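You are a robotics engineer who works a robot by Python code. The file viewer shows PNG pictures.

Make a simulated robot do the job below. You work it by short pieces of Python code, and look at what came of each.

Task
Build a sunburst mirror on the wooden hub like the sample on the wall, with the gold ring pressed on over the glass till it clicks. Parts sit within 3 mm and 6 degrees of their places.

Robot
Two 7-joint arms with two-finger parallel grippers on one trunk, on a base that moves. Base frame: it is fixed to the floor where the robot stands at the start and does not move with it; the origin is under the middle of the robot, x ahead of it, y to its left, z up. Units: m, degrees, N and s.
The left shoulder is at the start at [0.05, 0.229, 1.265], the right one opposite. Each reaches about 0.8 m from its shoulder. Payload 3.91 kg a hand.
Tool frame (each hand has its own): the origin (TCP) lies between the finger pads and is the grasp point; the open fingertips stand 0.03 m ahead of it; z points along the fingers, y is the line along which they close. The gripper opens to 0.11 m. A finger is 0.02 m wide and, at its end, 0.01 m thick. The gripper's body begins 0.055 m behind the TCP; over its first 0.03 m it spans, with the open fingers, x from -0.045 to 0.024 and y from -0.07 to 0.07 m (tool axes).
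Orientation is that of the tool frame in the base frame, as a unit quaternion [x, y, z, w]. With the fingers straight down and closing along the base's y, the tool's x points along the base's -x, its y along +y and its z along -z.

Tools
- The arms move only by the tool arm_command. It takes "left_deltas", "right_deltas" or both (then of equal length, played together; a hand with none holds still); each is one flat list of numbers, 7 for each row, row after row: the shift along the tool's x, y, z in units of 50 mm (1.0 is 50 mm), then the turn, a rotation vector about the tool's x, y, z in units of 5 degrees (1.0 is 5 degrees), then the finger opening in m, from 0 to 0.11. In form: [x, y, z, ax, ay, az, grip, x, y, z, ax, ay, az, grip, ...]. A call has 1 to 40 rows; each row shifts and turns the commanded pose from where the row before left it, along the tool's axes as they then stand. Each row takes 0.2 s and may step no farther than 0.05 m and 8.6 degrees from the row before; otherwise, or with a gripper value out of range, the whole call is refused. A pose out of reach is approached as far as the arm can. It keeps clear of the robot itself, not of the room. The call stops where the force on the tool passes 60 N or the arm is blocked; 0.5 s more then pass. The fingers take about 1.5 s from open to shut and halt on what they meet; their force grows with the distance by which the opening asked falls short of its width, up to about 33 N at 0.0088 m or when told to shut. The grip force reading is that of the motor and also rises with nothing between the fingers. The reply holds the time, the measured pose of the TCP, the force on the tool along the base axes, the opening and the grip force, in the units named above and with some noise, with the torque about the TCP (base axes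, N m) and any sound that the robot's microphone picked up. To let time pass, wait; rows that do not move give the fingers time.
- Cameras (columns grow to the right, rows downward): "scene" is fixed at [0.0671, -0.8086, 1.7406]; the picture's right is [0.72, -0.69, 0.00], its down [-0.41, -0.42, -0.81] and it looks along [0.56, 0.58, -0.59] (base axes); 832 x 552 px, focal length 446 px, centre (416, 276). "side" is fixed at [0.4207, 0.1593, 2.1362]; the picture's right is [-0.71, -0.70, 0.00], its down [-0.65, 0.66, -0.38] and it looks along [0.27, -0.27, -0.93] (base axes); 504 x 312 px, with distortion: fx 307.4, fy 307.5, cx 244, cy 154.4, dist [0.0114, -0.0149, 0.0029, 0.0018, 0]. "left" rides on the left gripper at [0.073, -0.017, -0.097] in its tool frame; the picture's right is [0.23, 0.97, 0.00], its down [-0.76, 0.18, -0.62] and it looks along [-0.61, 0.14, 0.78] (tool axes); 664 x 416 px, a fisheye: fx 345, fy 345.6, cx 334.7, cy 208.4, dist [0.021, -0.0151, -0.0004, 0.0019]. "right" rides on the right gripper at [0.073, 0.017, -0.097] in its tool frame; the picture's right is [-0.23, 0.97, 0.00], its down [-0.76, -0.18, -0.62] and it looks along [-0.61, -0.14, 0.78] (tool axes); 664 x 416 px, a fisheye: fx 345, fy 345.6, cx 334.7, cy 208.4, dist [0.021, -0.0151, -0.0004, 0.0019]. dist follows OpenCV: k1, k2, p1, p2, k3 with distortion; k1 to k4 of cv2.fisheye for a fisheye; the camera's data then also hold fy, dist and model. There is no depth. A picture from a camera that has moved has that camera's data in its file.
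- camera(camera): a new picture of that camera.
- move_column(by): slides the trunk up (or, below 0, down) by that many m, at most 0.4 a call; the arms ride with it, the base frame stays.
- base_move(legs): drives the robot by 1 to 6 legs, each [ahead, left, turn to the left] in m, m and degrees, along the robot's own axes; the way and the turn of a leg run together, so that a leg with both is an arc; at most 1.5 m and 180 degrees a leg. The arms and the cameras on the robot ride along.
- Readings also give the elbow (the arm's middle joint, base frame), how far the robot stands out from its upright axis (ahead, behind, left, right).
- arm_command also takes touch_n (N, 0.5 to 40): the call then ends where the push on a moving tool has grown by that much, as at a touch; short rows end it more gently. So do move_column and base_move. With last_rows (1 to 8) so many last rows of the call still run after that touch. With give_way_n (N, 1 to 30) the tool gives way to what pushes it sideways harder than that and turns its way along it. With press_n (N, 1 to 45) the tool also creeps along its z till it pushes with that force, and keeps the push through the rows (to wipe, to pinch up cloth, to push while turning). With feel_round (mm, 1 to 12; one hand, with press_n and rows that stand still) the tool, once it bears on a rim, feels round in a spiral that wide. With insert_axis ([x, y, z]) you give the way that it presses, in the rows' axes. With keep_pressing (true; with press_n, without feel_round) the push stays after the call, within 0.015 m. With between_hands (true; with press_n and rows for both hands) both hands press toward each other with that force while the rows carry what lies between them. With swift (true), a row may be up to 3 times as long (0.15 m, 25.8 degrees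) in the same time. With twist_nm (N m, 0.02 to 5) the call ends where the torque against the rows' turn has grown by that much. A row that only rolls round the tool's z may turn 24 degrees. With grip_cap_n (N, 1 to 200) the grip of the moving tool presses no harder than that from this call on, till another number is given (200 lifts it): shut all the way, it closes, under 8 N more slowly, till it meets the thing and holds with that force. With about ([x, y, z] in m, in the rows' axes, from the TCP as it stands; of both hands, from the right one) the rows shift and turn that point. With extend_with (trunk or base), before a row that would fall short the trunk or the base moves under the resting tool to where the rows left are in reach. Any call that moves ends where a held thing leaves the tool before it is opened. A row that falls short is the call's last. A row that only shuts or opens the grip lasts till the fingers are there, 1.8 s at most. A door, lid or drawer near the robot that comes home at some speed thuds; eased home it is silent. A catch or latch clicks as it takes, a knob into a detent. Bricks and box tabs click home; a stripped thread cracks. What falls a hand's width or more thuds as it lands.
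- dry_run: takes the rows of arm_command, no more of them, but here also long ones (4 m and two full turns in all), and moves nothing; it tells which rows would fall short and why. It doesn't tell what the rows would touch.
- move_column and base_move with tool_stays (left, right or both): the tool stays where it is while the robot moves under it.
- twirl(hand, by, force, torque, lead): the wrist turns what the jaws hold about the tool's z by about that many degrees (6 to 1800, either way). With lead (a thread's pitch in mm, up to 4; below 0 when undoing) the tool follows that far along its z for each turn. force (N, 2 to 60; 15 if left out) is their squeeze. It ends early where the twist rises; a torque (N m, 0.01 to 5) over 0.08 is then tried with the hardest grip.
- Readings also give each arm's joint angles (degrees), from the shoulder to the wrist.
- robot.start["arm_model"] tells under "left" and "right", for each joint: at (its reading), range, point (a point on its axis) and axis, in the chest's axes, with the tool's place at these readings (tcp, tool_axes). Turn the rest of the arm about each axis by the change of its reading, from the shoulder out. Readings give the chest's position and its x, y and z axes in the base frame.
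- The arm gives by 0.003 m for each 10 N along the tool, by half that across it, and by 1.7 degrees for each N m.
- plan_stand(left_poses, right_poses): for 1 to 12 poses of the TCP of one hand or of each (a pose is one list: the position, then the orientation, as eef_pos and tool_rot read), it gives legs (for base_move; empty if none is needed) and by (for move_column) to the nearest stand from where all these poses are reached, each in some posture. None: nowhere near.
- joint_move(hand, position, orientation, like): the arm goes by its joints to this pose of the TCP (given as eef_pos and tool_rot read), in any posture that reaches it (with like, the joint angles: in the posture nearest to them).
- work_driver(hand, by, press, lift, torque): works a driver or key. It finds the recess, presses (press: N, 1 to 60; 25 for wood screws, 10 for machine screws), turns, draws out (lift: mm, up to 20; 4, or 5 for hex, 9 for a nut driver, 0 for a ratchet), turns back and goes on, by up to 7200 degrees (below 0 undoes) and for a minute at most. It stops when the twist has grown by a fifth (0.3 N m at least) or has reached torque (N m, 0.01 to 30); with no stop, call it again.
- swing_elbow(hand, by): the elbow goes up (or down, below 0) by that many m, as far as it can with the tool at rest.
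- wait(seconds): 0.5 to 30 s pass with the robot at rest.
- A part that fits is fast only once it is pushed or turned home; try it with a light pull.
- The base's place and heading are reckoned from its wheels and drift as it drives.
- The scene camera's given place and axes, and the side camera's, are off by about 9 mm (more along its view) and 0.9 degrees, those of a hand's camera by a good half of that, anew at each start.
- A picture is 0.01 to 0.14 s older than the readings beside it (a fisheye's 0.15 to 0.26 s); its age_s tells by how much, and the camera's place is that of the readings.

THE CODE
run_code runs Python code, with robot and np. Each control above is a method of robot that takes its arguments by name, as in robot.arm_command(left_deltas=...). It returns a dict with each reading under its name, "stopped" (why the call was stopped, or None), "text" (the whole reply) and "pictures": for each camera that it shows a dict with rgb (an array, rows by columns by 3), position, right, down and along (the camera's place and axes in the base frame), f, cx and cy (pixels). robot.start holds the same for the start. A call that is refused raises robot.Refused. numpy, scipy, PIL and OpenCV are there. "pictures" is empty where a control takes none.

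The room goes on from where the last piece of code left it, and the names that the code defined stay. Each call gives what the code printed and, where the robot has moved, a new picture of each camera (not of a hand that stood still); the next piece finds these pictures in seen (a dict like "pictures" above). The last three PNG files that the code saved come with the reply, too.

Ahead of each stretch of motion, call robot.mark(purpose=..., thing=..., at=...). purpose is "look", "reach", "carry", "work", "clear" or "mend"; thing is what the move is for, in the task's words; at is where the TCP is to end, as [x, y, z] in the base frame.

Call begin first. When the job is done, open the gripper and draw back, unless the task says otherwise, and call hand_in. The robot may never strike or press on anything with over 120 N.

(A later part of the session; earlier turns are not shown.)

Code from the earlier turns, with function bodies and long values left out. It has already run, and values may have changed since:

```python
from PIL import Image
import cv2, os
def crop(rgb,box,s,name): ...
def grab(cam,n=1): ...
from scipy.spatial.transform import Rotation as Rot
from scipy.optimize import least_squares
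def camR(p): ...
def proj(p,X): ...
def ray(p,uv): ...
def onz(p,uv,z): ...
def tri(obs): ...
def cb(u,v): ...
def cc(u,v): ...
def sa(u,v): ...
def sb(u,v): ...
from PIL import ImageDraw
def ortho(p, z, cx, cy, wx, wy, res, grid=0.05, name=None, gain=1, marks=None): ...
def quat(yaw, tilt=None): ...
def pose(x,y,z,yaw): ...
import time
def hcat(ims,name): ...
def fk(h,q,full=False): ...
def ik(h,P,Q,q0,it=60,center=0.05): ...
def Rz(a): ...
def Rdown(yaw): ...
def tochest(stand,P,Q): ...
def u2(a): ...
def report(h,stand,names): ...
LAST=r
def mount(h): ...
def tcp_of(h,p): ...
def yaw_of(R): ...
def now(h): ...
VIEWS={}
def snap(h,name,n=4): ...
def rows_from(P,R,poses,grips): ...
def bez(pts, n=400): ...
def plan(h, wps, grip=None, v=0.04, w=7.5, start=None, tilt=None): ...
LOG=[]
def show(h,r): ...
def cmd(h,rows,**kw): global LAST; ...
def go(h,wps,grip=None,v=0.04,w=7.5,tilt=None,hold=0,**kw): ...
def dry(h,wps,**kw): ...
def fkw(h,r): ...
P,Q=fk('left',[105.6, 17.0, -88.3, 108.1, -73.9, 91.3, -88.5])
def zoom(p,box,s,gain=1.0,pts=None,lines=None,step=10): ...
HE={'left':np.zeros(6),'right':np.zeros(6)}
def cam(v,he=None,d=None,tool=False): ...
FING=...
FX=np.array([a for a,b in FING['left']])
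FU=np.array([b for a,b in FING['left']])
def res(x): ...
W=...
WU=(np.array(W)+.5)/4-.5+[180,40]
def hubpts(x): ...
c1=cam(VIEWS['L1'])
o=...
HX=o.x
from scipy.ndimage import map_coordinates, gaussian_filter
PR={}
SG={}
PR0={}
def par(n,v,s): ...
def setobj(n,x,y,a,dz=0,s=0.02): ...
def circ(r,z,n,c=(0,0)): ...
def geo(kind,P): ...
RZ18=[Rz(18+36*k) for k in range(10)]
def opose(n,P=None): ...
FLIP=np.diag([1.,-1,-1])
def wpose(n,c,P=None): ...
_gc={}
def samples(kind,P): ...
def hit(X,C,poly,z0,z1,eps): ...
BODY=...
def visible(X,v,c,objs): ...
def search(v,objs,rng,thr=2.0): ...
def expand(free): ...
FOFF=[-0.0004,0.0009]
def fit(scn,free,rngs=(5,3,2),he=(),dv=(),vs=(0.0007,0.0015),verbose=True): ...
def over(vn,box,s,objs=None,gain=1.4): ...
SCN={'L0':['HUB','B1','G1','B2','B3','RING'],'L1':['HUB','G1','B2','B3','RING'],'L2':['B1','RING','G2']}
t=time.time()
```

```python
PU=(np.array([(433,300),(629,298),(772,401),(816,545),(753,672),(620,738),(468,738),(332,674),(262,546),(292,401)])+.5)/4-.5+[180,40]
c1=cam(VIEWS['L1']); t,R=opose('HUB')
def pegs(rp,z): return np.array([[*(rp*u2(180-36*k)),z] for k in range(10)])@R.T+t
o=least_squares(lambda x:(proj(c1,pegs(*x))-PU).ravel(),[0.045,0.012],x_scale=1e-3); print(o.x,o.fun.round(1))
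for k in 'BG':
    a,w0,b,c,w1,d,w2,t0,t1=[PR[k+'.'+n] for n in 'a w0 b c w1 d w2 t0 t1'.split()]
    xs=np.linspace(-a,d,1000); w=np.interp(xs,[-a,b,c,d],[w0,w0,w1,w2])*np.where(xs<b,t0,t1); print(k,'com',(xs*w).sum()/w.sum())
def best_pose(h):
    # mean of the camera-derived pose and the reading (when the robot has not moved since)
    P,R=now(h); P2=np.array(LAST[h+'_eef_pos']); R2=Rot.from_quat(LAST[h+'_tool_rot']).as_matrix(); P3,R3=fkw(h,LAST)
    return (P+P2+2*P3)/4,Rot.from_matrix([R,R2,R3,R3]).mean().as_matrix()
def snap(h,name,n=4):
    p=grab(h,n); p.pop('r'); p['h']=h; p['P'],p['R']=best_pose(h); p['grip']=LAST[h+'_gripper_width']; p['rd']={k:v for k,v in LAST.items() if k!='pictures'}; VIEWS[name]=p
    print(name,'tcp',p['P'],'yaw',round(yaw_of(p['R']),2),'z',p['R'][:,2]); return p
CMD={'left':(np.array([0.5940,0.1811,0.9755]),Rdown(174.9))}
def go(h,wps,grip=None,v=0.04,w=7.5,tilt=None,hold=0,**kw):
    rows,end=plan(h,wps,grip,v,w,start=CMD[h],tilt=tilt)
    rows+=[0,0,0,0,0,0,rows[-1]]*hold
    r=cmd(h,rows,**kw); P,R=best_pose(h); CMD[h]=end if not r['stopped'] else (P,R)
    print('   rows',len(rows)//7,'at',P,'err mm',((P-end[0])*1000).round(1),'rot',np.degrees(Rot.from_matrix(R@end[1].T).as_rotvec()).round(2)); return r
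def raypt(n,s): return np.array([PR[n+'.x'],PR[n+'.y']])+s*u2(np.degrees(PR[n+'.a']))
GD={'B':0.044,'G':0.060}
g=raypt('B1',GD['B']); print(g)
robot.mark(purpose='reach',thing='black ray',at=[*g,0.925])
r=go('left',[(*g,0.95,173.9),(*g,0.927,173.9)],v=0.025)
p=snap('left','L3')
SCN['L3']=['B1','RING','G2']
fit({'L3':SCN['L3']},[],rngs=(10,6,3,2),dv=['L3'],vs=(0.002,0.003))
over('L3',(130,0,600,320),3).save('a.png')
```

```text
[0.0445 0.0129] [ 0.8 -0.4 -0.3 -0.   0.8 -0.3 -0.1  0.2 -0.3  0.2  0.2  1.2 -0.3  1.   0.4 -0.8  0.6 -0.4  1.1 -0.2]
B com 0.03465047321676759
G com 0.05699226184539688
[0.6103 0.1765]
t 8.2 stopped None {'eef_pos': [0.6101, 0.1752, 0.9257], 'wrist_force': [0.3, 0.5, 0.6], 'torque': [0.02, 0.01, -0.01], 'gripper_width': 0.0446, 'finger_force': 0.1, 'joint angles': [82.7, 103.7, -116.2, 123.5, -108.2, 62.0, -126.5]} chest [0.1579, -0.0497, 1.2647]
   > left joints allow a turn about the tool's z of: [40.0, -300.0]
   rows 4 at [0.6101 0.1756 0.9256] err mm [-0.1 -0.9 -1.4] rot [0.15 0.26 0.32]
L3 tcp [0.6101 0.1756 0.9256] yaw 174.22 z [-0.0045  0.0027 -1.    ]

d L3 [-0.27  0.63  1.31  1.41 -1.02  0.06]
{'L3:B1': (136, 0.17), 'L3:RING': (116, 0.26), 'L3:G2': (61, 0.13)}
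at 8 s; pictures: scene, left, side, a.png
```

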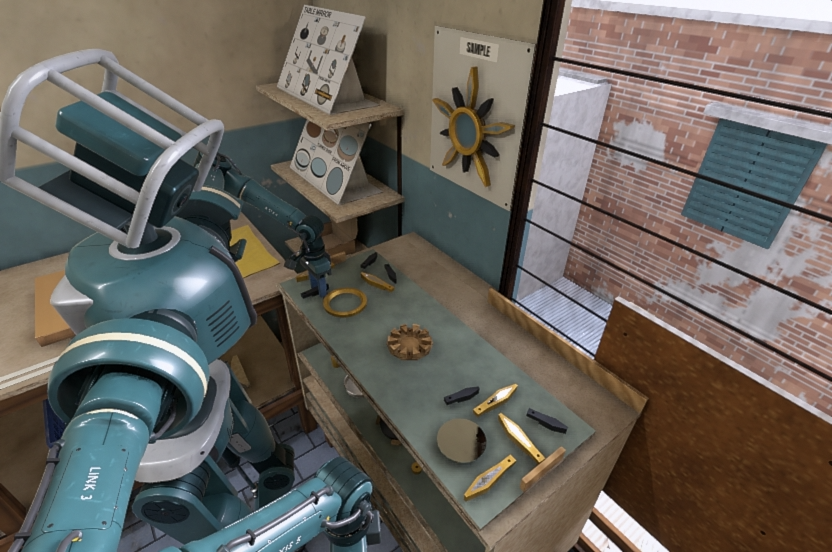

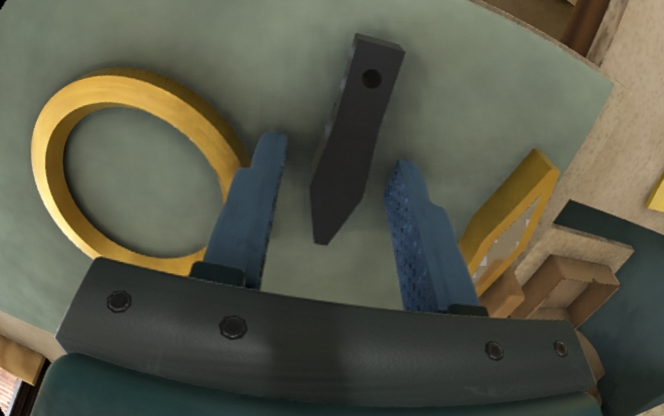

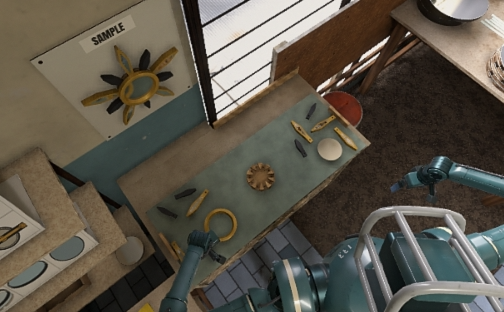

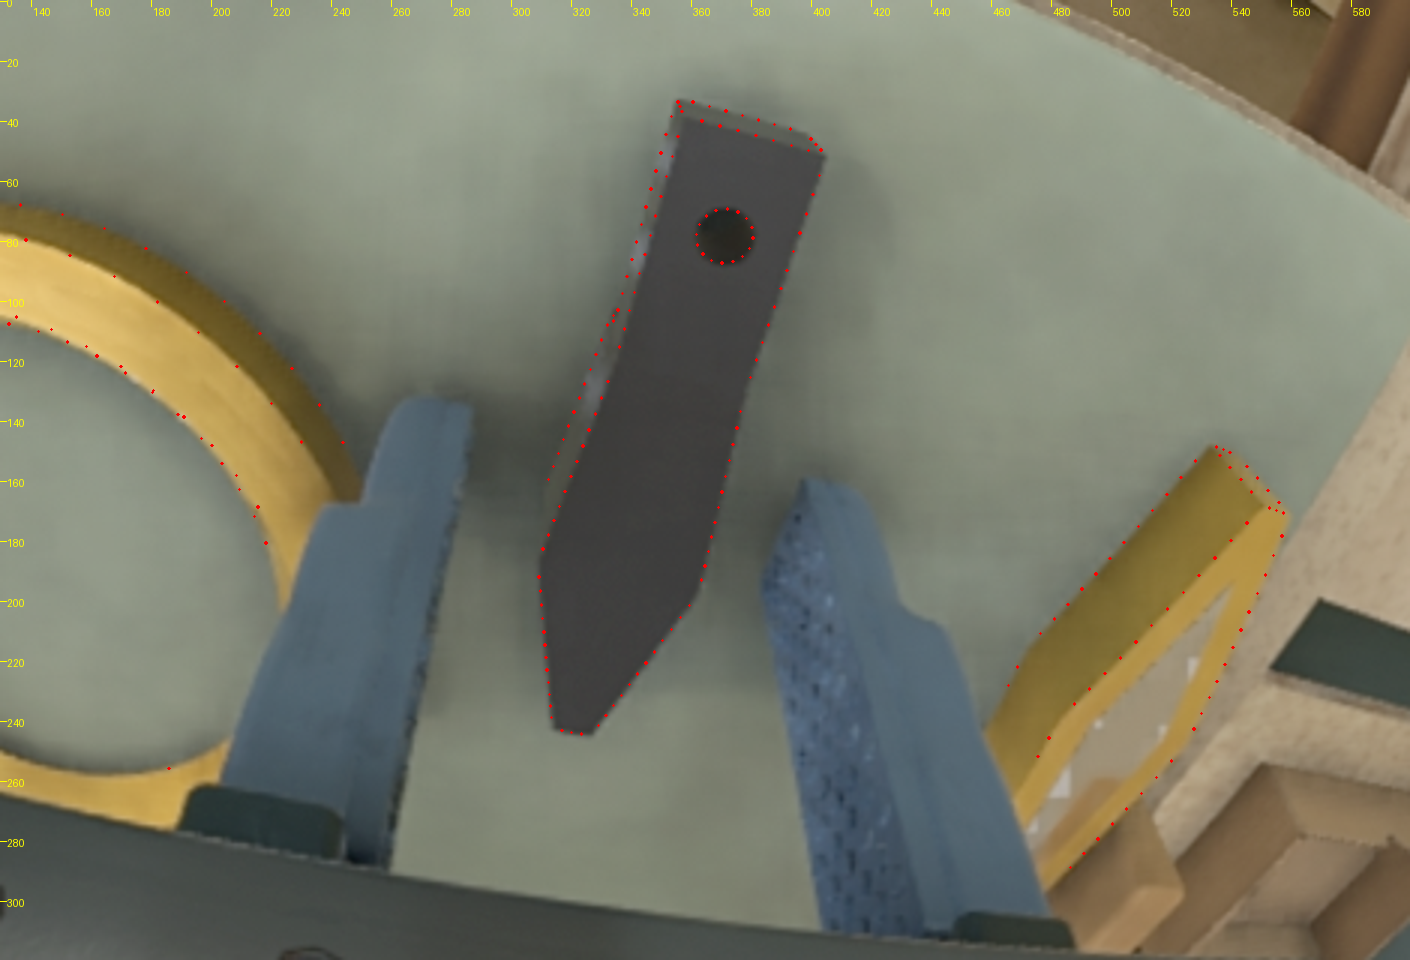

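```python
p=snap('left','L3b'); fit({'L3b':SCN['L3']},[],rngs=(10,6,3,2),dv=['L3b'],vs=(0.002,0.003))
def held_init(n,vn):
    c=cam(VIEWS[vn]); t,R=opose(n); tl=FLIP@c['R'].T@(t-c['P']); Rl=FLIP@c['R'].T@R
    m=n+'@'; setobj(m,tl[0],tl[1],yaw_of(Rl),tl[2],s=0.003); SG[m+'.dz']=0.001; SG[m+'.rx']=0.01; SG[m+'.ry']=0.01
    print('in hand',(tl*1000).round(2),round(yaw_of(Rl),2)); return m
held_init('B1','L3b')
def slot(k,s,hub='HUB'):
    a=np.degrees(PR[hub+'.a'])+36*k; return np.array([PR[hub+'.x'],PR[hub+'.y']])+(PR['H.rp']+s)*u2(a),a
PR['H.rp']=0.0445
xy,a=slot(1,0.044); print(xy,a)
P=CMD['left'][0]
wps=[(P[0],P[1],0.985,None),(*xy,0.985,a+180),(*xy,0.948,a+180)]
r=dry('left',wps)
if r.get('every row is in reach'):
    r=cmd('left',[0,0,0,0,0,0,0.012])
    if 0.017<r['left_gripper_width']<0.024:
        robot.mark(purpose='carry',thing='black ray',at=[*xy,0.926])
        r=go('left',wps,hold=2)
        p=snap('left','L4')
        SCN['L4']=['HUB','B1@']
        fit({'L4':SCN['L4']},['B1@.*'],rngs=(10,6,3,2),dv=['L4'],vs=(0.002,0.003))
        over('L4',(150,0,600,280),3.4).save('a.png')
```

```text
L3b tcp [0.6101 0.1756 0.9256] yaw 174.22 z [-0.0045  0.0027 -1.    ]

d L3b [-0.27  0.63  1.31  1.43 -1.1   0.02]
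{'L3b:B1': (136, 0.19), 'L3b:RING': (115, 0.27), 'L3b:G2': (61, 0.13)}
in hand [ 43.48  -0.47 -35.44] 179.65
[ 0.7207 -0.1131] 46.761868206670684
7 every row is in reach
at 8 s; pictures: scene, side
```

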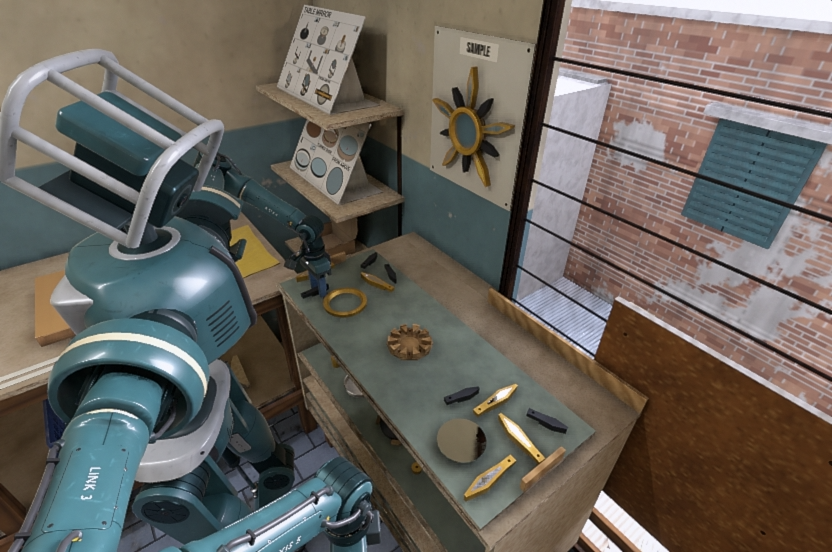

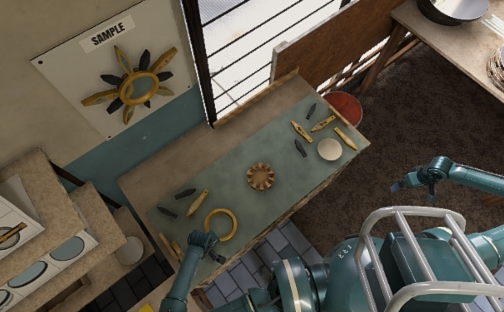

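```python
r=cmd('left',[0,0,0,0,0,0,0.012])
if 0.017<r['left_gripper_width']<0.024:
    robot.mark(purpose='carry',thing='black ray',at=[*xy,0.926])
    r=go('left',wps,hold=2)
    p=snap('left','L4')
    SCN['L4']=['HUB','B1@']
    fit({'L4':SCN['L4']},['B1@.*'],rngs=(10,6,3,2),dv=['L4'],vs=(0.002,0.003))
    over('L4',(150,0,600,280),3.4).save('a.png')
```

```text
t 9.0 stopped None {'eef_pos': [0.6101, 0.1752, 0.9258], 'wrist_force': [-0.3, -0.4, -0.8], 'torque': [-0.02, 0.01, 0.02], 'gripper_width': 0.0206, 'finger_force': 29.2, 'joint angles': [82.7, 103.7, -116.2, 123.5, -108.2, 61.9, -126.5]} chest [0.1578, -0.0497, 1.2647]
   > left_mean force: [-0.19, -0.23, 0.19]
   > right_mean force: [-0.05, 0.25, -0.02]
   > left joints allow a turn about the tool's z of: [40.0, -300.0]
t 11.9 stopped None {'eef_pos': [0.7196, -0.1129, 0.9461], 'wrist_force': [0.8, 0.1, -0.3], 'torque': [0.01, 0.02, 0.0], 'gripper_width': 0.0206, 'finger_force': 28.5, 'joint angles': [83.8, 47.9, -104.5, 88.4, -93.8, 70.9, -56.3]} chest [0.1578, -0.0497, 1.2649]
   > left_mean force: [-0.02, -0.42, -0.28]
   > right_mean force: [-0.21, -0.15, -0.08]
   > left joints allow a turn about the tool's z of: [110.0, -230.0]
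   rows 14 at [ 0.7194 -0.1131  0.9465] err mm [-1.3  0.  -1.5] rot [ 0.08  0.03 -0.05]
L4 tcp [ 0.7194 -0.1131  0.9465] yaw -133.29 z [-0.0005  0.0014 -1.    ]
B1@.x=43.86(0.17)  B1@.y=-0.19(0.11)  B1@.a=179.59(0.13)  B1@.dz=-33.53(0.42)  B1@.rx=-0.56(0.35)  B1@.ry=-0.23(0.29)
d L4 [-0.3   1.16 -0.64  0.4  -1.25  1.08]
{'L4:HUB': (114, 0.25), 'L4:B1@': (110, 0.19)}
at 12 s; pictures: scene, left, side, a.png
```

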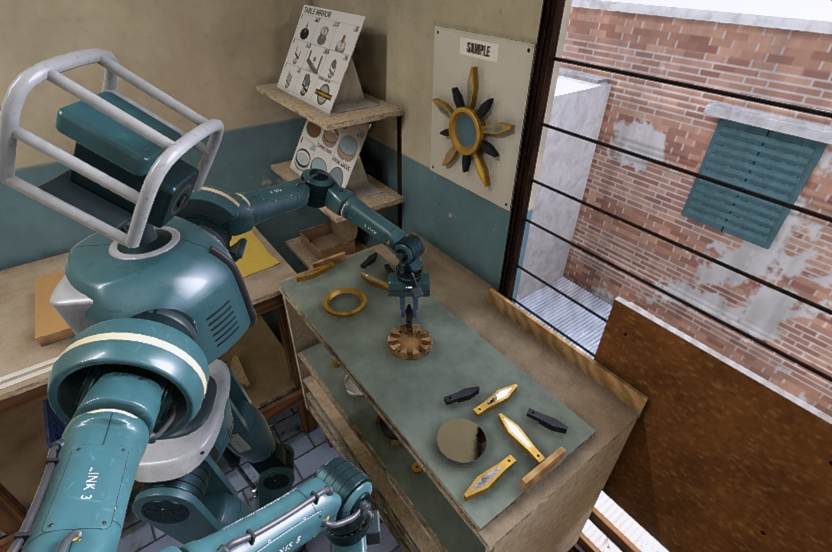

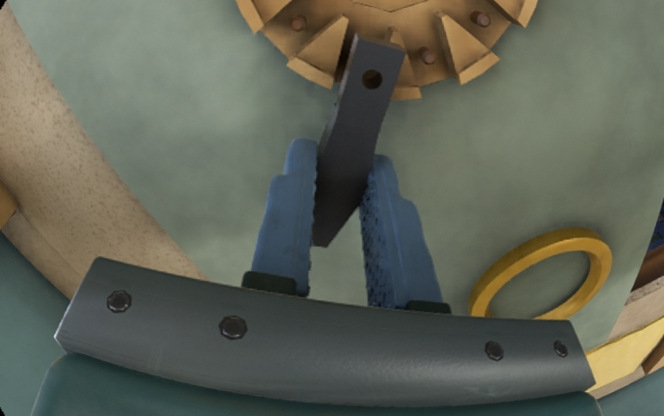

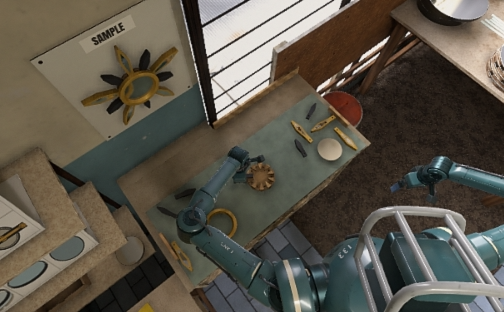

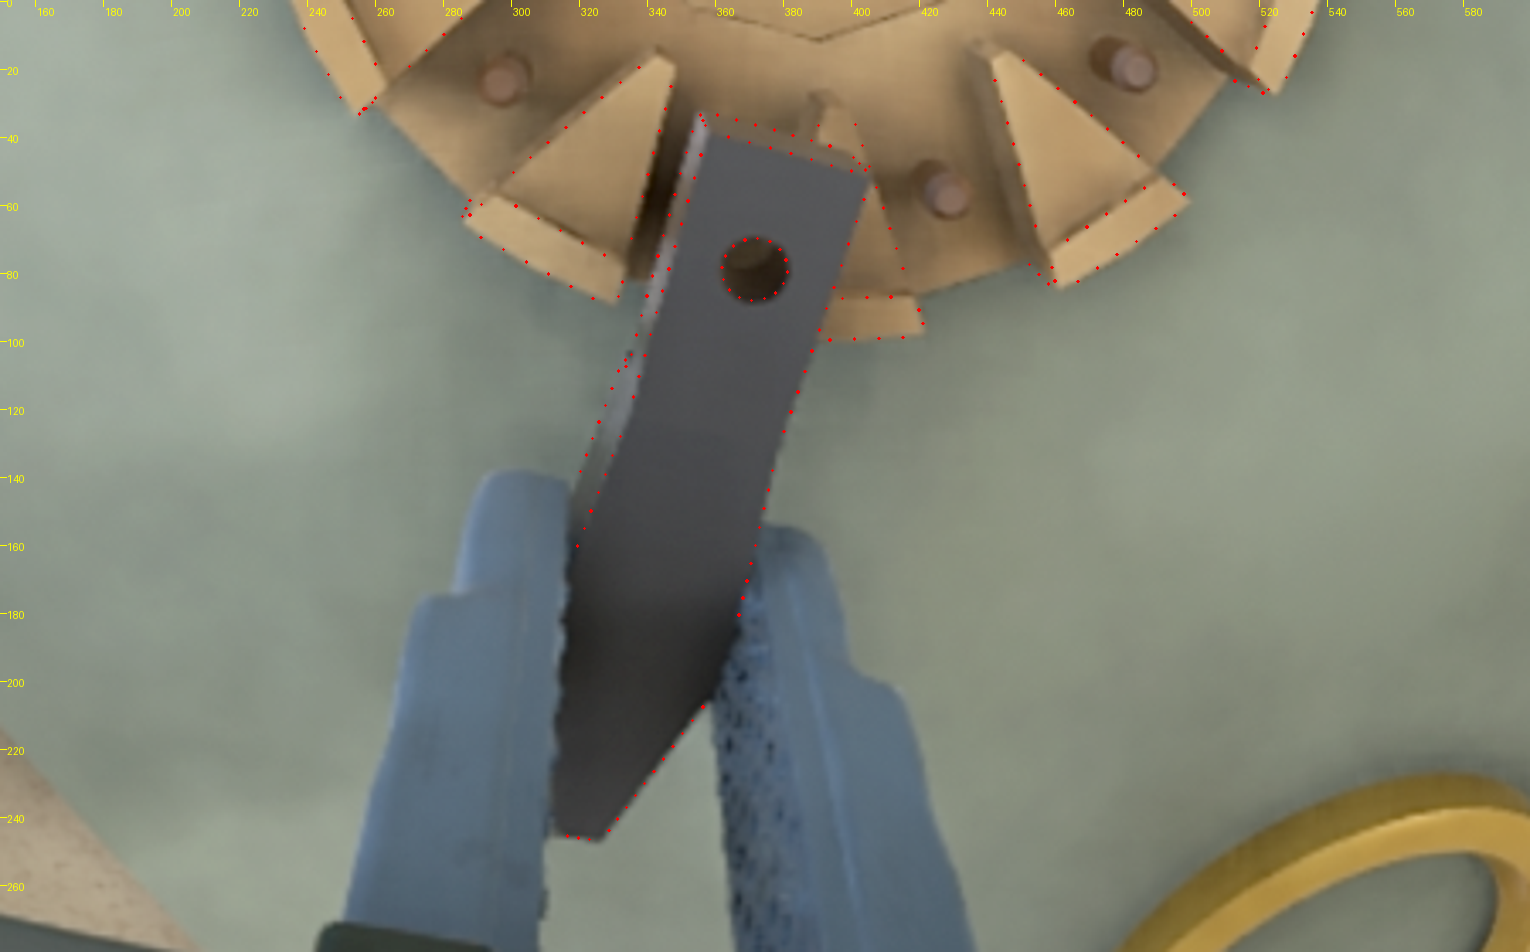

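```python
_geo0=geo
def geo(kind,P):
    if kind!='H': return _geo0(kind,P)
    rt,sw,ro,ri,hl,hf,hb,rb,rp,pr,hp,rf=[P['H.'+k] for k in 'rt sw ro ri hl hf hb rb rp pr hp rf'.split()]
    s,c=np.sin(np.pi/10),np.cos(np.pi/10); zw=hb; zf=hb-hf; zl=hb+hl
    def pt(r,m,z):
        a=m*max(np.pi/10-np.arcsin(sw/r),1e-3); return np.array([r*np.cos(a),r*np.sin(a),z])
    e=[]; segs=[]; pris=[]
    for m in (1,-1):
        e+=[(pt(rt,m,zw),pt(ri,m,zw),10),(pt(ri,m,zl),pt(ro,m,zl),3),(pt(ro,m,zf),pt(ro,m,zl),3),(pt(ro,m,zl),pt(ro,0,zl),4),(pt(ri,m,zl),pt(ri,0,zl),3)]
    e.append((pt(rt,1,zw),pt(rt,-1,zw),1))
    v0=np.array([rb/c,0,0]); v1=RZ36@v0; f0=np.array([rf/c,0,zf]); f1=RZ36@f0
    e+=[(v0,v1,6),(.75*f0+.25*f1,.25*f0+.75*f1,5)]+circ(pr,hb-hp,8,rp*u2(18))
    for k in range(10):
        R=RZ18[k]; segs+=[(R@A,R@B,n) for A,B,n in e]
        f=lambda L:[(R@pt(r,m,0))[:2] for r,m in L]
        pris+=[(f([(rt,-1),(ro,-1),(ro,0),(ro,1),(rt,1)]),zf,zw),(f([(ri,-1),(ro,-1),(ro,0),(ri,0)]),zf,zl),(f([(ri,0),(ro,0),(ro,1),(ri,1)]),zf,zl)]
    pris.append(([(RZ18[k]@f0)[:2]*min(1,rb/rf) for k in range(10)],0,zf))
    return segs,pris
RZ36=Rz(36); _gc.clear()
for k,v in dict(ro=.058,ri=.053,pr=.0018,hp=.005,rp=.0445,rf=.058,rt=.031).items(): par('H.'+k,v,.003)
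for n in ('B1@','G1@'): pass
SCN['L4']=['HUB','B1@','RING']
allv=['L0','L1','L2','L3','L4']
fit({v:SCN[v] for v in allv},['HUB','B1','G1','B2','B3','G2','RING.x','RING.y','zt','B.*','G.*','R.*','H.*','B1@.*'],rngs=(3,2,1.5),he=['left'],dv=allv)
def slot_err(vn,m,k,hub='HUB'):
    c=cam(VIEWS[vn]); t,R=wpose(m,c); xy,a=slot(k,0,hub); Rs=Rz(a)
    tb=t+R@[0,0,0.006]
    e=Rs.T@(tb-np.r_[xy,PR['zt']+PR[hub+'.dz']+0.006]); ea=(yaw_of(R)-a+180)%360-180
    print(vn,m,'hole vs peg: radial, lateral, up mm',(e*1000).round(2),'yaw',round(ea,2),'pitch(tip up)',round(np.degrees(R[2,0]),2),'roll',round(np.degrees(R[2,1]),2)); return e,ea,Rs,tb
slot_err('L4','B1@',1)
c=cam(VIEWS['L3']); print(FLIP@c['R'].T@(opose('B1')[0]-c['P']))
over('L4',(220,0,550,140),4.6).save('a.png'); over('L1',(210,60,420,260),5).save('b.png')
```

```text
HUB.x=660.59(0.52)  HUB.y=-178.08(0.42)  HUB.a=10.73(0.09)  B1.x=566.96(0.50)  B1.y=180.99(0.49)  B1.a=-6.13(0.11)  G1.x=773.41(0.59)  G1.y=31.15(0.53)  G1.a=98.56(0.17)  B2.x=795.84(0.72)  B2.y=183.96(0.69)  B2.a=19.23(0.23)  B3.x=843.14(0.73)  B3.y=121.16(0.65)  B3.a=-112.18(0.18)  G2.x=708.62(0.77)  G2.y=254.44(0.66)  G2.a=172.80(0.18)  RING.x=637.71(0.45)  RING.y=78.14(0.40)  zt=890.81(0.60)  B.a=11.98(0.07)  B.w0=7.99(0.03)  B.b=18.22(0.50)  B.c=48.17(0.31)  B.w1=11.03(0.06)  B.d=77.83(0.23)  B.w2=2.97(0.09)  B.t0=11.84(0.16)  B.t1=17.71(0.13)  B.rh=3.27(0.04)  G.a=12.00(0.28)  G.w0=8.30(0.13)  G.b=18.59(0.79)  G.c=74.62(0.64)  G.w1=14.16(0.12)  G.d=120.27(0.45)  G.w2=3.06(0.10)  G.t0=11.78(0.22)  G.t1=17.72(0.10)  G.rh=2.86(0.16)  R.ro=64.12(0.11)  R.rm=52.78(0.11)  R.ri=46.94(0.09)  R.hi=7.98(0.09)  R.h=10.79(0.11)  H.rt=31.00(0.13)  H.sw=8.33(0.02)  H.ro=58.10(0.12)  H.ri=52.94(0.11)  H.hl=2.99(0.09)  H.hf=12.33(0.17)  H.hb=18.05(0.27)  H.rb=58.87(0.19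)  H.rp=44.24(0.12)  H.pr=2.40(0.06)  H.hp=3.99(0.18)  H.rf=59.01(0.13)  B1@.x=43.58(0.31)  B1@.y=-0.21(0.21)  B1@.a=179.64(0.14)  B1@.dz=-34.17(0.56)  B1@.rx=-0.67(0.30)  B1@.ry=-0.20(0.27)
HE left [ 1.43 -3.09  4.11 -8.8  -8.43 -6.87] [0.3  0.25 0.43 0.96 0.99 1.61]
d L0 [ 0.19 -0.58 -0.22 -0.16 -0.64  0.6 ]
d L1 [-0.97 -0.29  0.77 -0.24  0.69 -1.67]
d L2 [ 0.61  0.06 -1.16  0.24  0.16  0.51]
d L3 [-0.06  0.4   0.97  0.88 -0.15  0.14]
d L4 [ 0.22  0.4  -0.36 -0.08 -0.93  0.64]
{'L0:HUB': (430, 0.21), 'L0:B1': (108, 0.11), 'L0:G1': (153, 0.11), 'L0:B2': (149, 0.18), 'L0:B3': (137, 0.14), 'L0:RING': (190, 0.19), 'L1:HUB': (579, 0.18), 'L1:G1': (150, 0.11), 'L1:B2': (150, 0.07), 'L1:B3': (150, 0.07), 'L1:RING': (130, 0.16), 'L2:B1': (133, 0.15), 'L2:RING': (143, 0.19), 'L2:G2': (51, 0.09), 'L3:B1': (135, 0.16), 'L3:RING': (113, 0.21), 'L3:G2': (61, 0.08), 'L4:HUB': (183, 0.15), 'L4:B1@': (107, 0.14), 'L4:RING': (119, 0.19)}
L4 B1@ hole vs peg: radial, lateral, up mm [ 0.27  2.16 21.15] yaw -0.35 pitch(tip up) 0.27 roll -0.63
[ 0.0432 -0.0005 -0.036 ]
at 12 s; pictures: a.png, b.png
```

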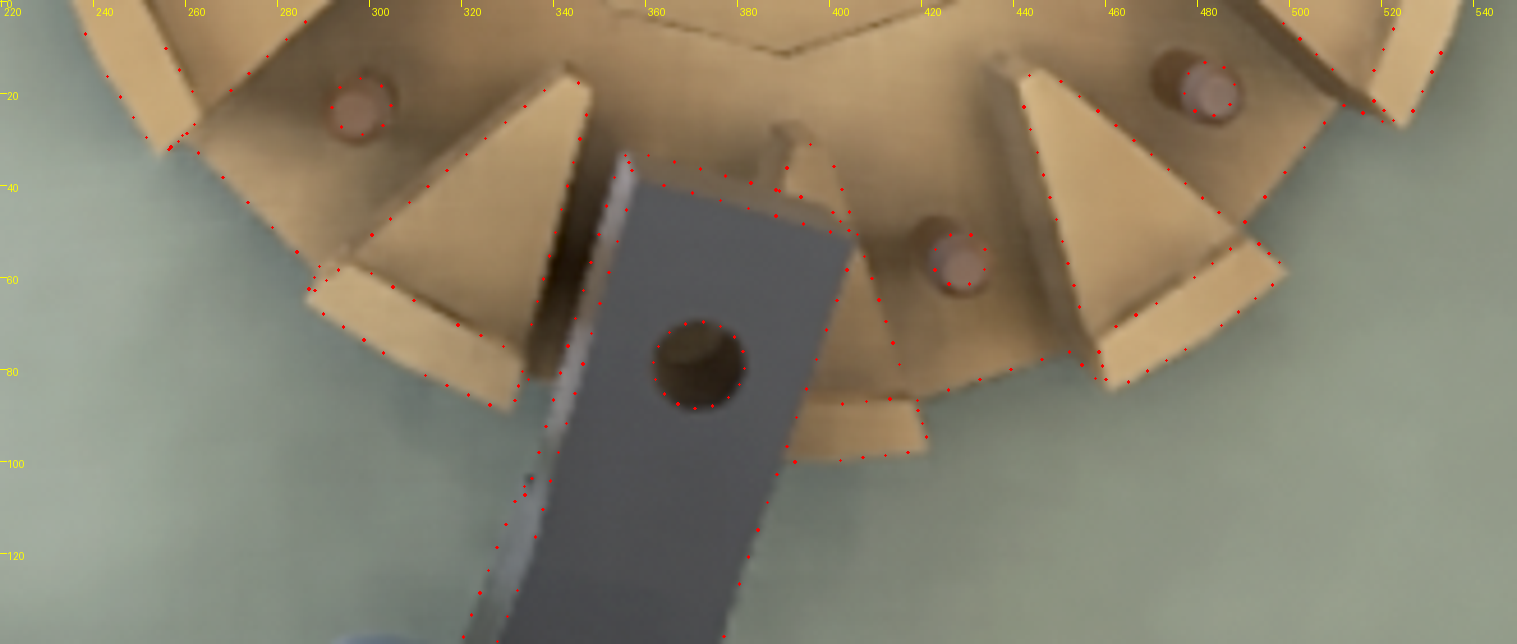

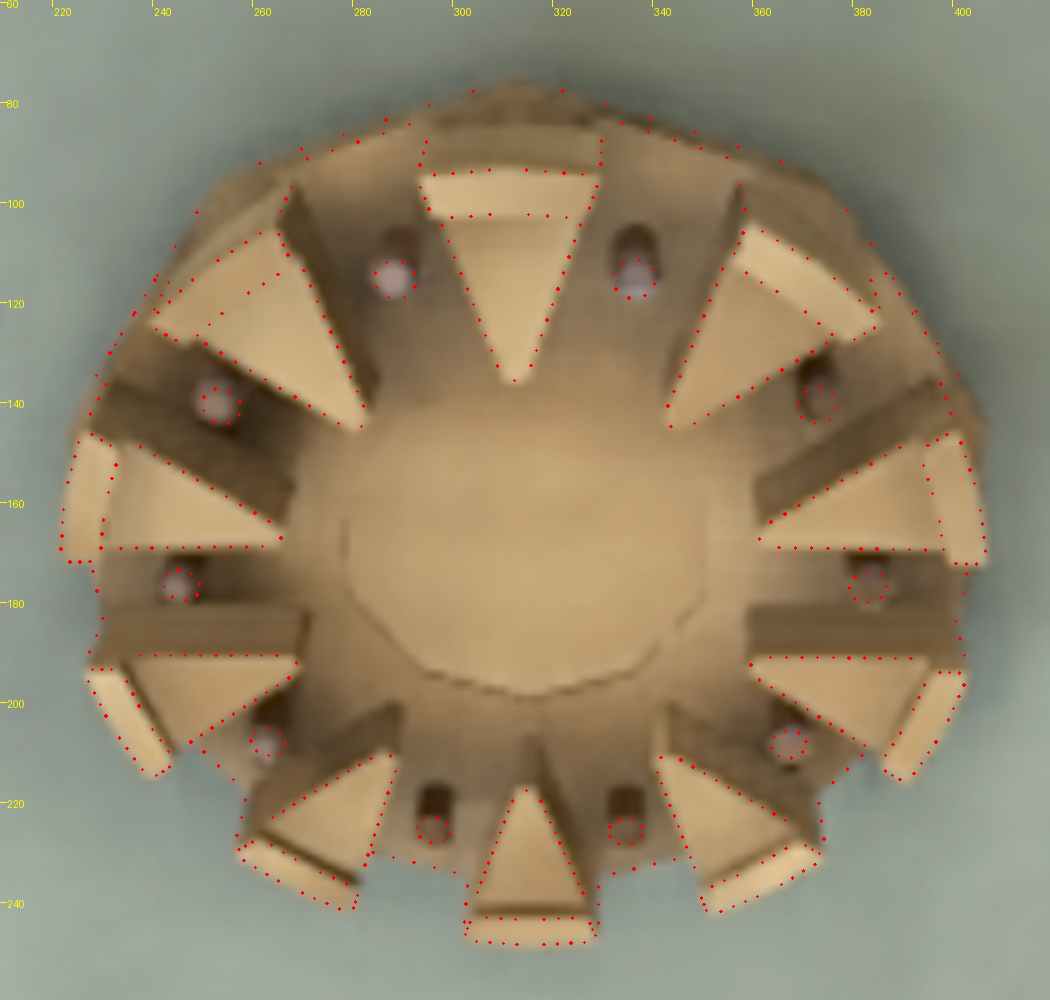

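```python
def measure(h,vn,m,k,extra=(),free=None,rngs=(6,3,2,1.5),show_=True):
    snap(h,vn); SCN[vn]=['HUB',m,*extra]
    fit({vn:SCN[vn]},[m+'.*'] if free is None else free,rngs=rngs,dv=[vn],vs=(0.0015,0.0015))
    if show_: over(vn,(190,0,550,200) if h=='left' else (120,0,480,200),4).save('a.png')
    return slot_err(vn,m,k)
def correct(h,E,up,vn,gain=1.0):
    e,ea,Rs,tb=E; P,R=CMD[h]; c=cam(VIEWS[vn])
    arm=tb-c['P']; d=-Rs@np.array([e[0],e[1],0])*gain+(arm-Rz(-ea*gain)@arm); d[2]=up-e[2]
    return (*(P+d),yaw_of(R)-ea*gain)
E=slot_err('L4','B1@',1)
r=go('left',[correct('left',E,0.017,'L4')],hold=2)
E=measure('left','L5','B1@',1,['RING'])
```

```text
L4 B1@ hole vs peg: radial, lateral, up mm [ 0.27  2.16 21.15] yaw -0.35 pitch(tip up) 0.27 roll -0.63
t 12.6 stopped None {'eef_pos': [0.7219, -0.1139, 0.9426], 'wrist_force': [-1.2, 0.1, 0.5], 'torque': [-0.01, -0.01, 0.01], 'gripper_width': 0.0206, 'finger_force': 29.2, 'joint angles': [83.3, 47.3, -104.5, 87.3, -93.8, 70.6, -56.2]} chest [0.1578, -0.0497, 1.2648]
   > left_mean force: [0.38, -0.37, -0.08]
   > right_mean force: [0.22, 0.08, -0.07]
   > left joints allow a turn about the tool's z of: [110.0, -230.0]
   rows 3 at [ 0.7215 -0.1145  0.9426] err mm [-0.4  0.1 -1.2] rot [0.12 0.07 0.14]
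L5 tcp [ 0.7215 -0.1145  0.9426] yaw -132.75 z [-0.0011  0.002  -1.    ]
B1@.x=43.55(0.14)  B1@.y=-0.30(0.10)  B1@.a=179.59(0.10)  B1@.dz=-34.19(0.34)  B1@.rx=-0.32(0.31)  B1@.ry=-0.21(0.24)
d L5 [ 0.11 -0.21 -0.8   1.23 -0.58  1.15]
{'L5:HUB': (176, 0.17), 'L5:B1@': (109, 0.11), 'L5:RING': (110, 0.2)}
L5 B1@ hole vs peg: radial, lateral, up mm [ 0.23 -0.99 16.75] yaw 0.18 pitch(tip up) 0.32 roll -0.17
at 13 s; pictures: scene, left, side, a.png
```

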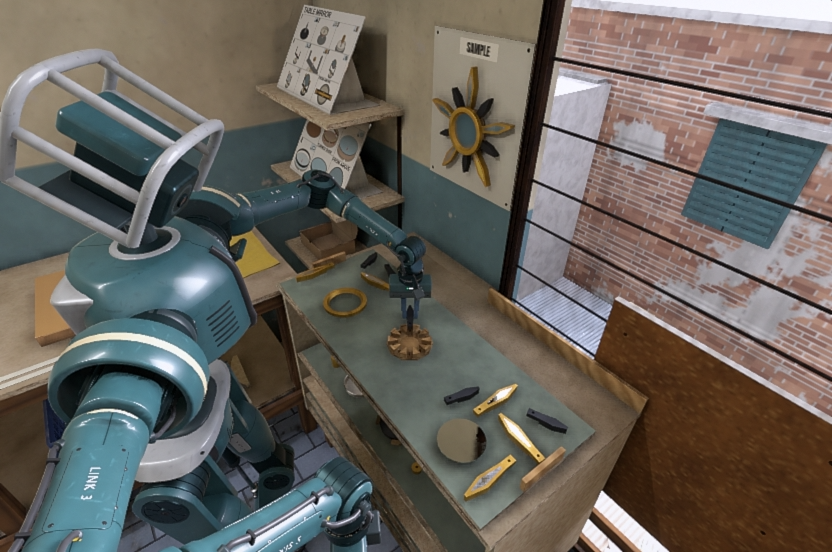

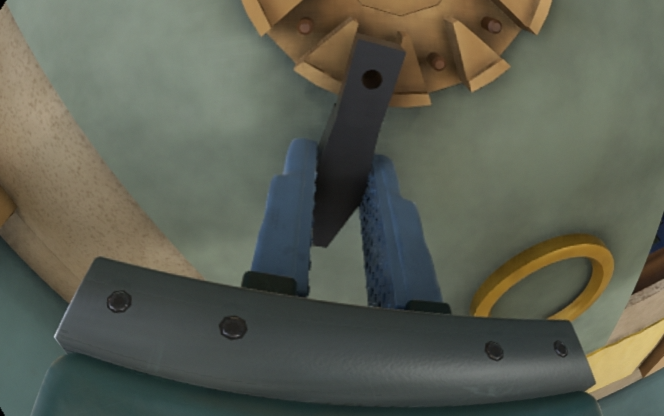

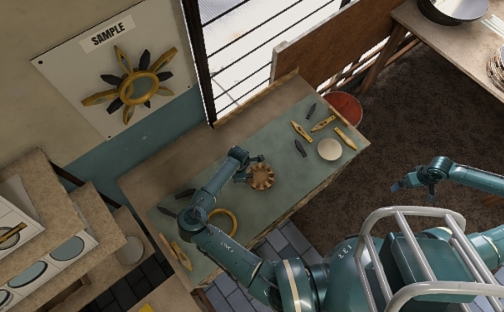

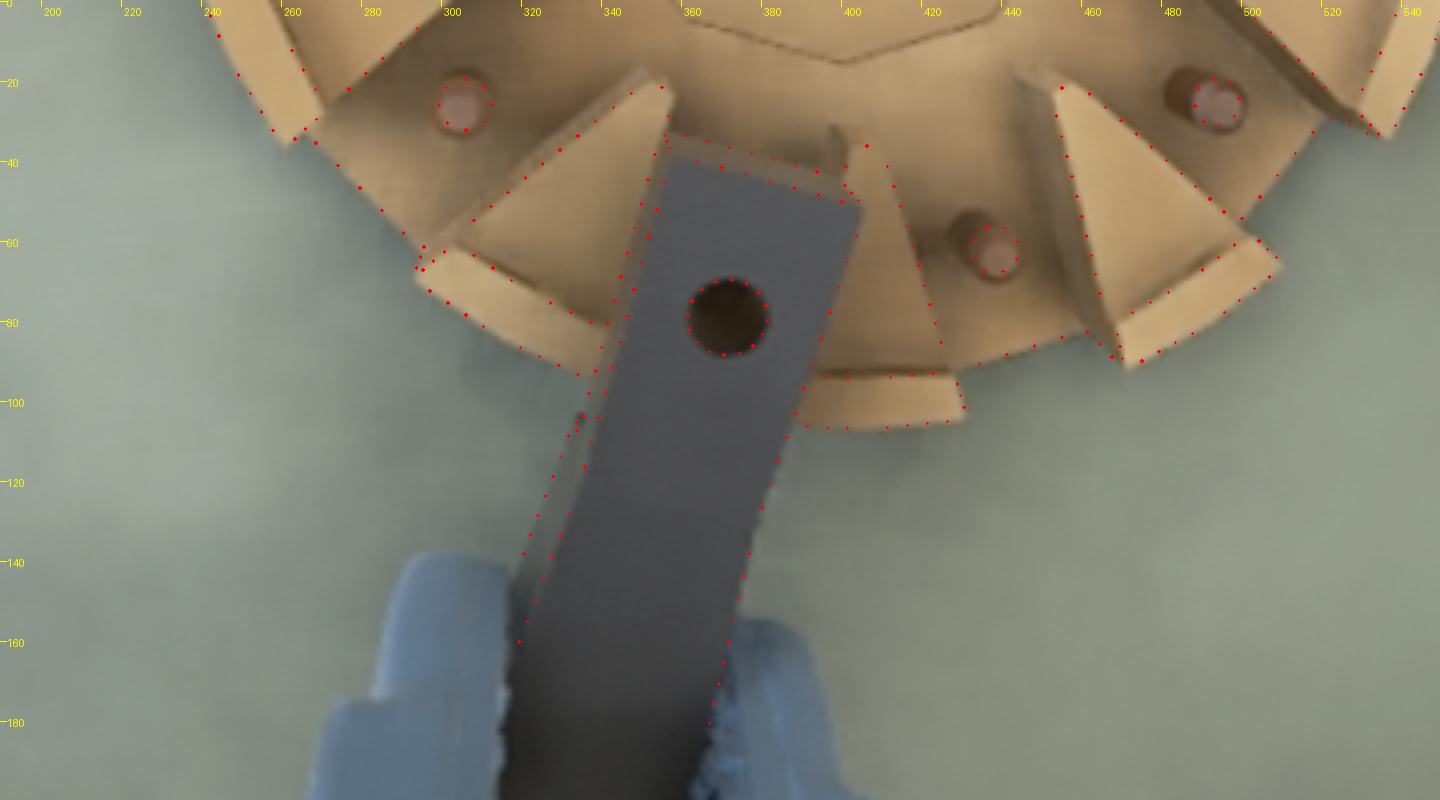

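```python
E=measure('left','L5b','B1@',1,['RING'],show_=False)
LAST=robot.wait(seconds=0.5); show('left',LAST)
E=measure('left','L6','B1@',1,['RING'],show_=False)
```

```text
L5b tcp [ 0.7215 -0.1145  0.9426] yaw -132.75 z [-0.0011  0.002  -1.    ]
B1@.x=43.56(0.14)  B1@.y=-0.30(0.10)  B1@.a=179.59(0.10)  B1@.dz=-34.18(0.34)  B1@.rx=-0.33(0.31)  B1@.ry=-0.21(0.24)
d L5b [ 0.11 -0.21 -0.8   1.28 -0.62  1.18]
{'L5b:HUB': (177, 0.17), 'L5b:B1@': (109, 0.1), 'L5b:RING': (110, 0.2)}
L5b B1@ hole vs peg: radial, lateral, up mm [ 0.22 -0.98 16.75] yaw 0.18 pitch(tip up) 0.32 roll -0.18
t 13.1 stopped None {'eef_pos': [0.7217, -0.1139, 0.9424], 'wrist_force': [-1.0, -0.1, -0.5], 'torque': [0.01, 0.01, 0.01], 'gripper_width': 0.0206, 'finger_force': 28.5, 'joint angles': [83.3, 47.3, -104.5, 87.3, -93.8, 70.6, -56.2]} chest [0.1578, -0.0497, 1.2648]
   > left_mean force: [0.19, -0.08, -0.2]
   > right_mean force: [-0.16, -0.46, 0.37]
L6 tcp [ 0.7214 -0.1144  0.9425] yaw -132.79 z [-0.0012  0.0021 -1.    ]
B1@.x=43.56(0.13)  B1@.y=-0.30(0.10)  B1@.a=179.57(0.10)  B1@.dz=-34.20(0.33)  B1@.rx=-0.37(0.31)  B1@.ry=-0.23(0.23)
d L6 [ 0.16 -0.27 -0.7   0.75 -0.7   1.22]
{'L6:HUB': (178, 0.16), 'L6:B1@': (109, 0.12), 'L6:RING': (110, 0.2)}
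L6 B1@ hole vs peg: radial, lateral, up mm [ 0.14 -0.97 16.7 ] yaw 0.12 pitch(tip up) 0.33 roll -0.24
at 13 s; pictures: scene, side
```

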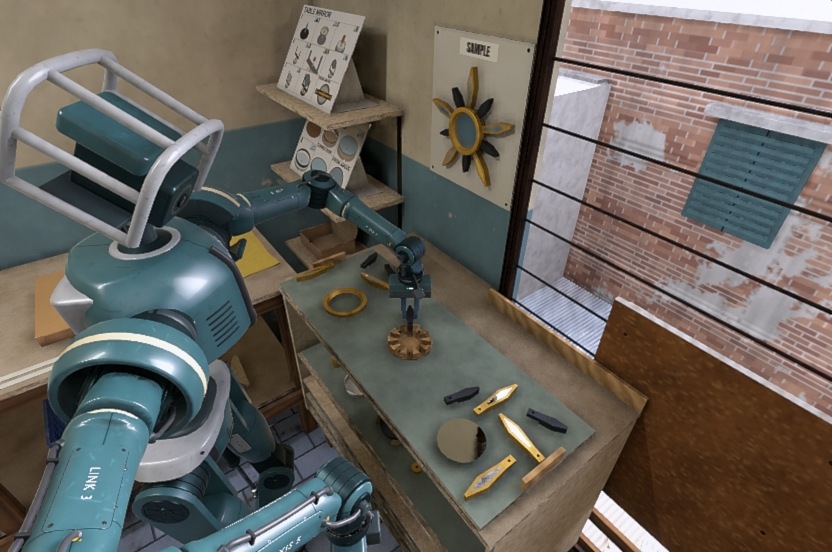

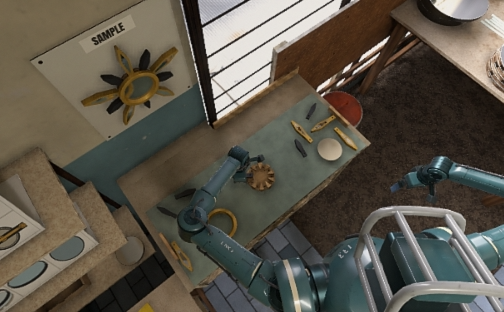

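```python
r=go('left',[correct('left',E,0.016,'L6')],hold=2)
E=measure('left','L7','B1@',1,['RING'],show_=False)
if abs(E[0][1])<0.00035 and abs(E[0][0])<0.0006:
    r=go('left',[correct('left',E,0.0,'L7',gain=0.5)],v=0.004,touch_n=4)
    E=measure('left','L8','B1@',1,['RING'])
```

```text
t 13.8 stopped None {'eef_pos': [0.7208, -0.1133, 0.9399], 'wrist_force': [0.2, 0.2, 0.1], 'torque': [0.0, 0.0, 0.02], 'gripper_width': 0.0206, 'finger_force': 29.2, 'joint angles': [84.1, 47.2, -106.1, 87.4, -93.2, 69.6, -56.1]} chest [0.1576, -0.05, 1.2657]
   > left_mean force: [0.0, 0.07, -0.24]
   > right_mean force: [0.17, -0.24, 0.57]
   > left joints allow a turn about the tool's z of: [110.0, -230.0]
   rows 3 at [ 0.7204 -0.1136  0.9407] err mm [-0.7  0.5 -2.4] rot [0.16 0.12 0.24]
L7 tcp [ 0.7204 -0.1136  0.9407] yaw -132.77 z [-0.0021  0.0028 -1.    ]
B1@.x=43.54(0.14)  B1@.y=-0.30(0.09)  B1@.a=179.60(0.10)  B1@.dz=-34.22(0.34)  B1@.rx=-0.32(0.30)  B1@.ry=-0.24(0.24)
d L7 [ 0.48 -0.13 -0.29  1.3  -0.98  1.34]
{'L7:HUB': (192, 0.17), 'L7:B1@': (108, 0.11), 'L7:RING': (111, 0.23)}
L7 B1@ hole vs peg: radial, lateral, up mm [ 0.39  0.19 15.31] yaw 0.17 pitch(tip up) 0.37 roll -0.12
t 15.3 stopped None {'eef_pos': [0.7203, -0.1137, 0.9269], 'wrist_force': [0.5, 0.1, -0.6], 'torque': [0.0, -0.01, -0.01], 'gripper_width': 0.0206, 'finger_force': 28.9, 'joint angles': [82.5, 46.5, -106.4, 86.1, -93.9, 68.0, -56.4]} chest [0.1576, -0.05, 1.2657]
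   > left joints allow a turn about the tool's z of: [110.0, -230.0]
   rows 6 at [ 0.721  -0.1135  0.9269] err mm [-0.1  0.9 -1. ] rot [0.12 0.08 0.29]
L8 tcp [ 0.721  -0.1135  0.9269] yaw -132.81 z [-0.0014  0.0022 -1.    ]
B1@.x=43.54(0.18)  B1@.y=-0.38(0.14)  B1@.a=179.54(0.11)  B1@.dz=-34.25(0.40)  B1@.rx=-0.14(0.40)  B1@.ry=-0.28(0.26)
d L8 [0.26 0.16 0.18 0.96 0.07 1.68]
{'L8:HUB': (201, 0.15), 'L8:B1@': (95, 0.17), 'L8:RING': (99, 0.24)}
L8 B1@ hole vs peg: radial, lateral, up mm [0.96 0.26 1.91] yaw 0.1 pitch(tip up) 0.36 roll 0.05
at 15 s; pictures: scene, left, side, a.png
```

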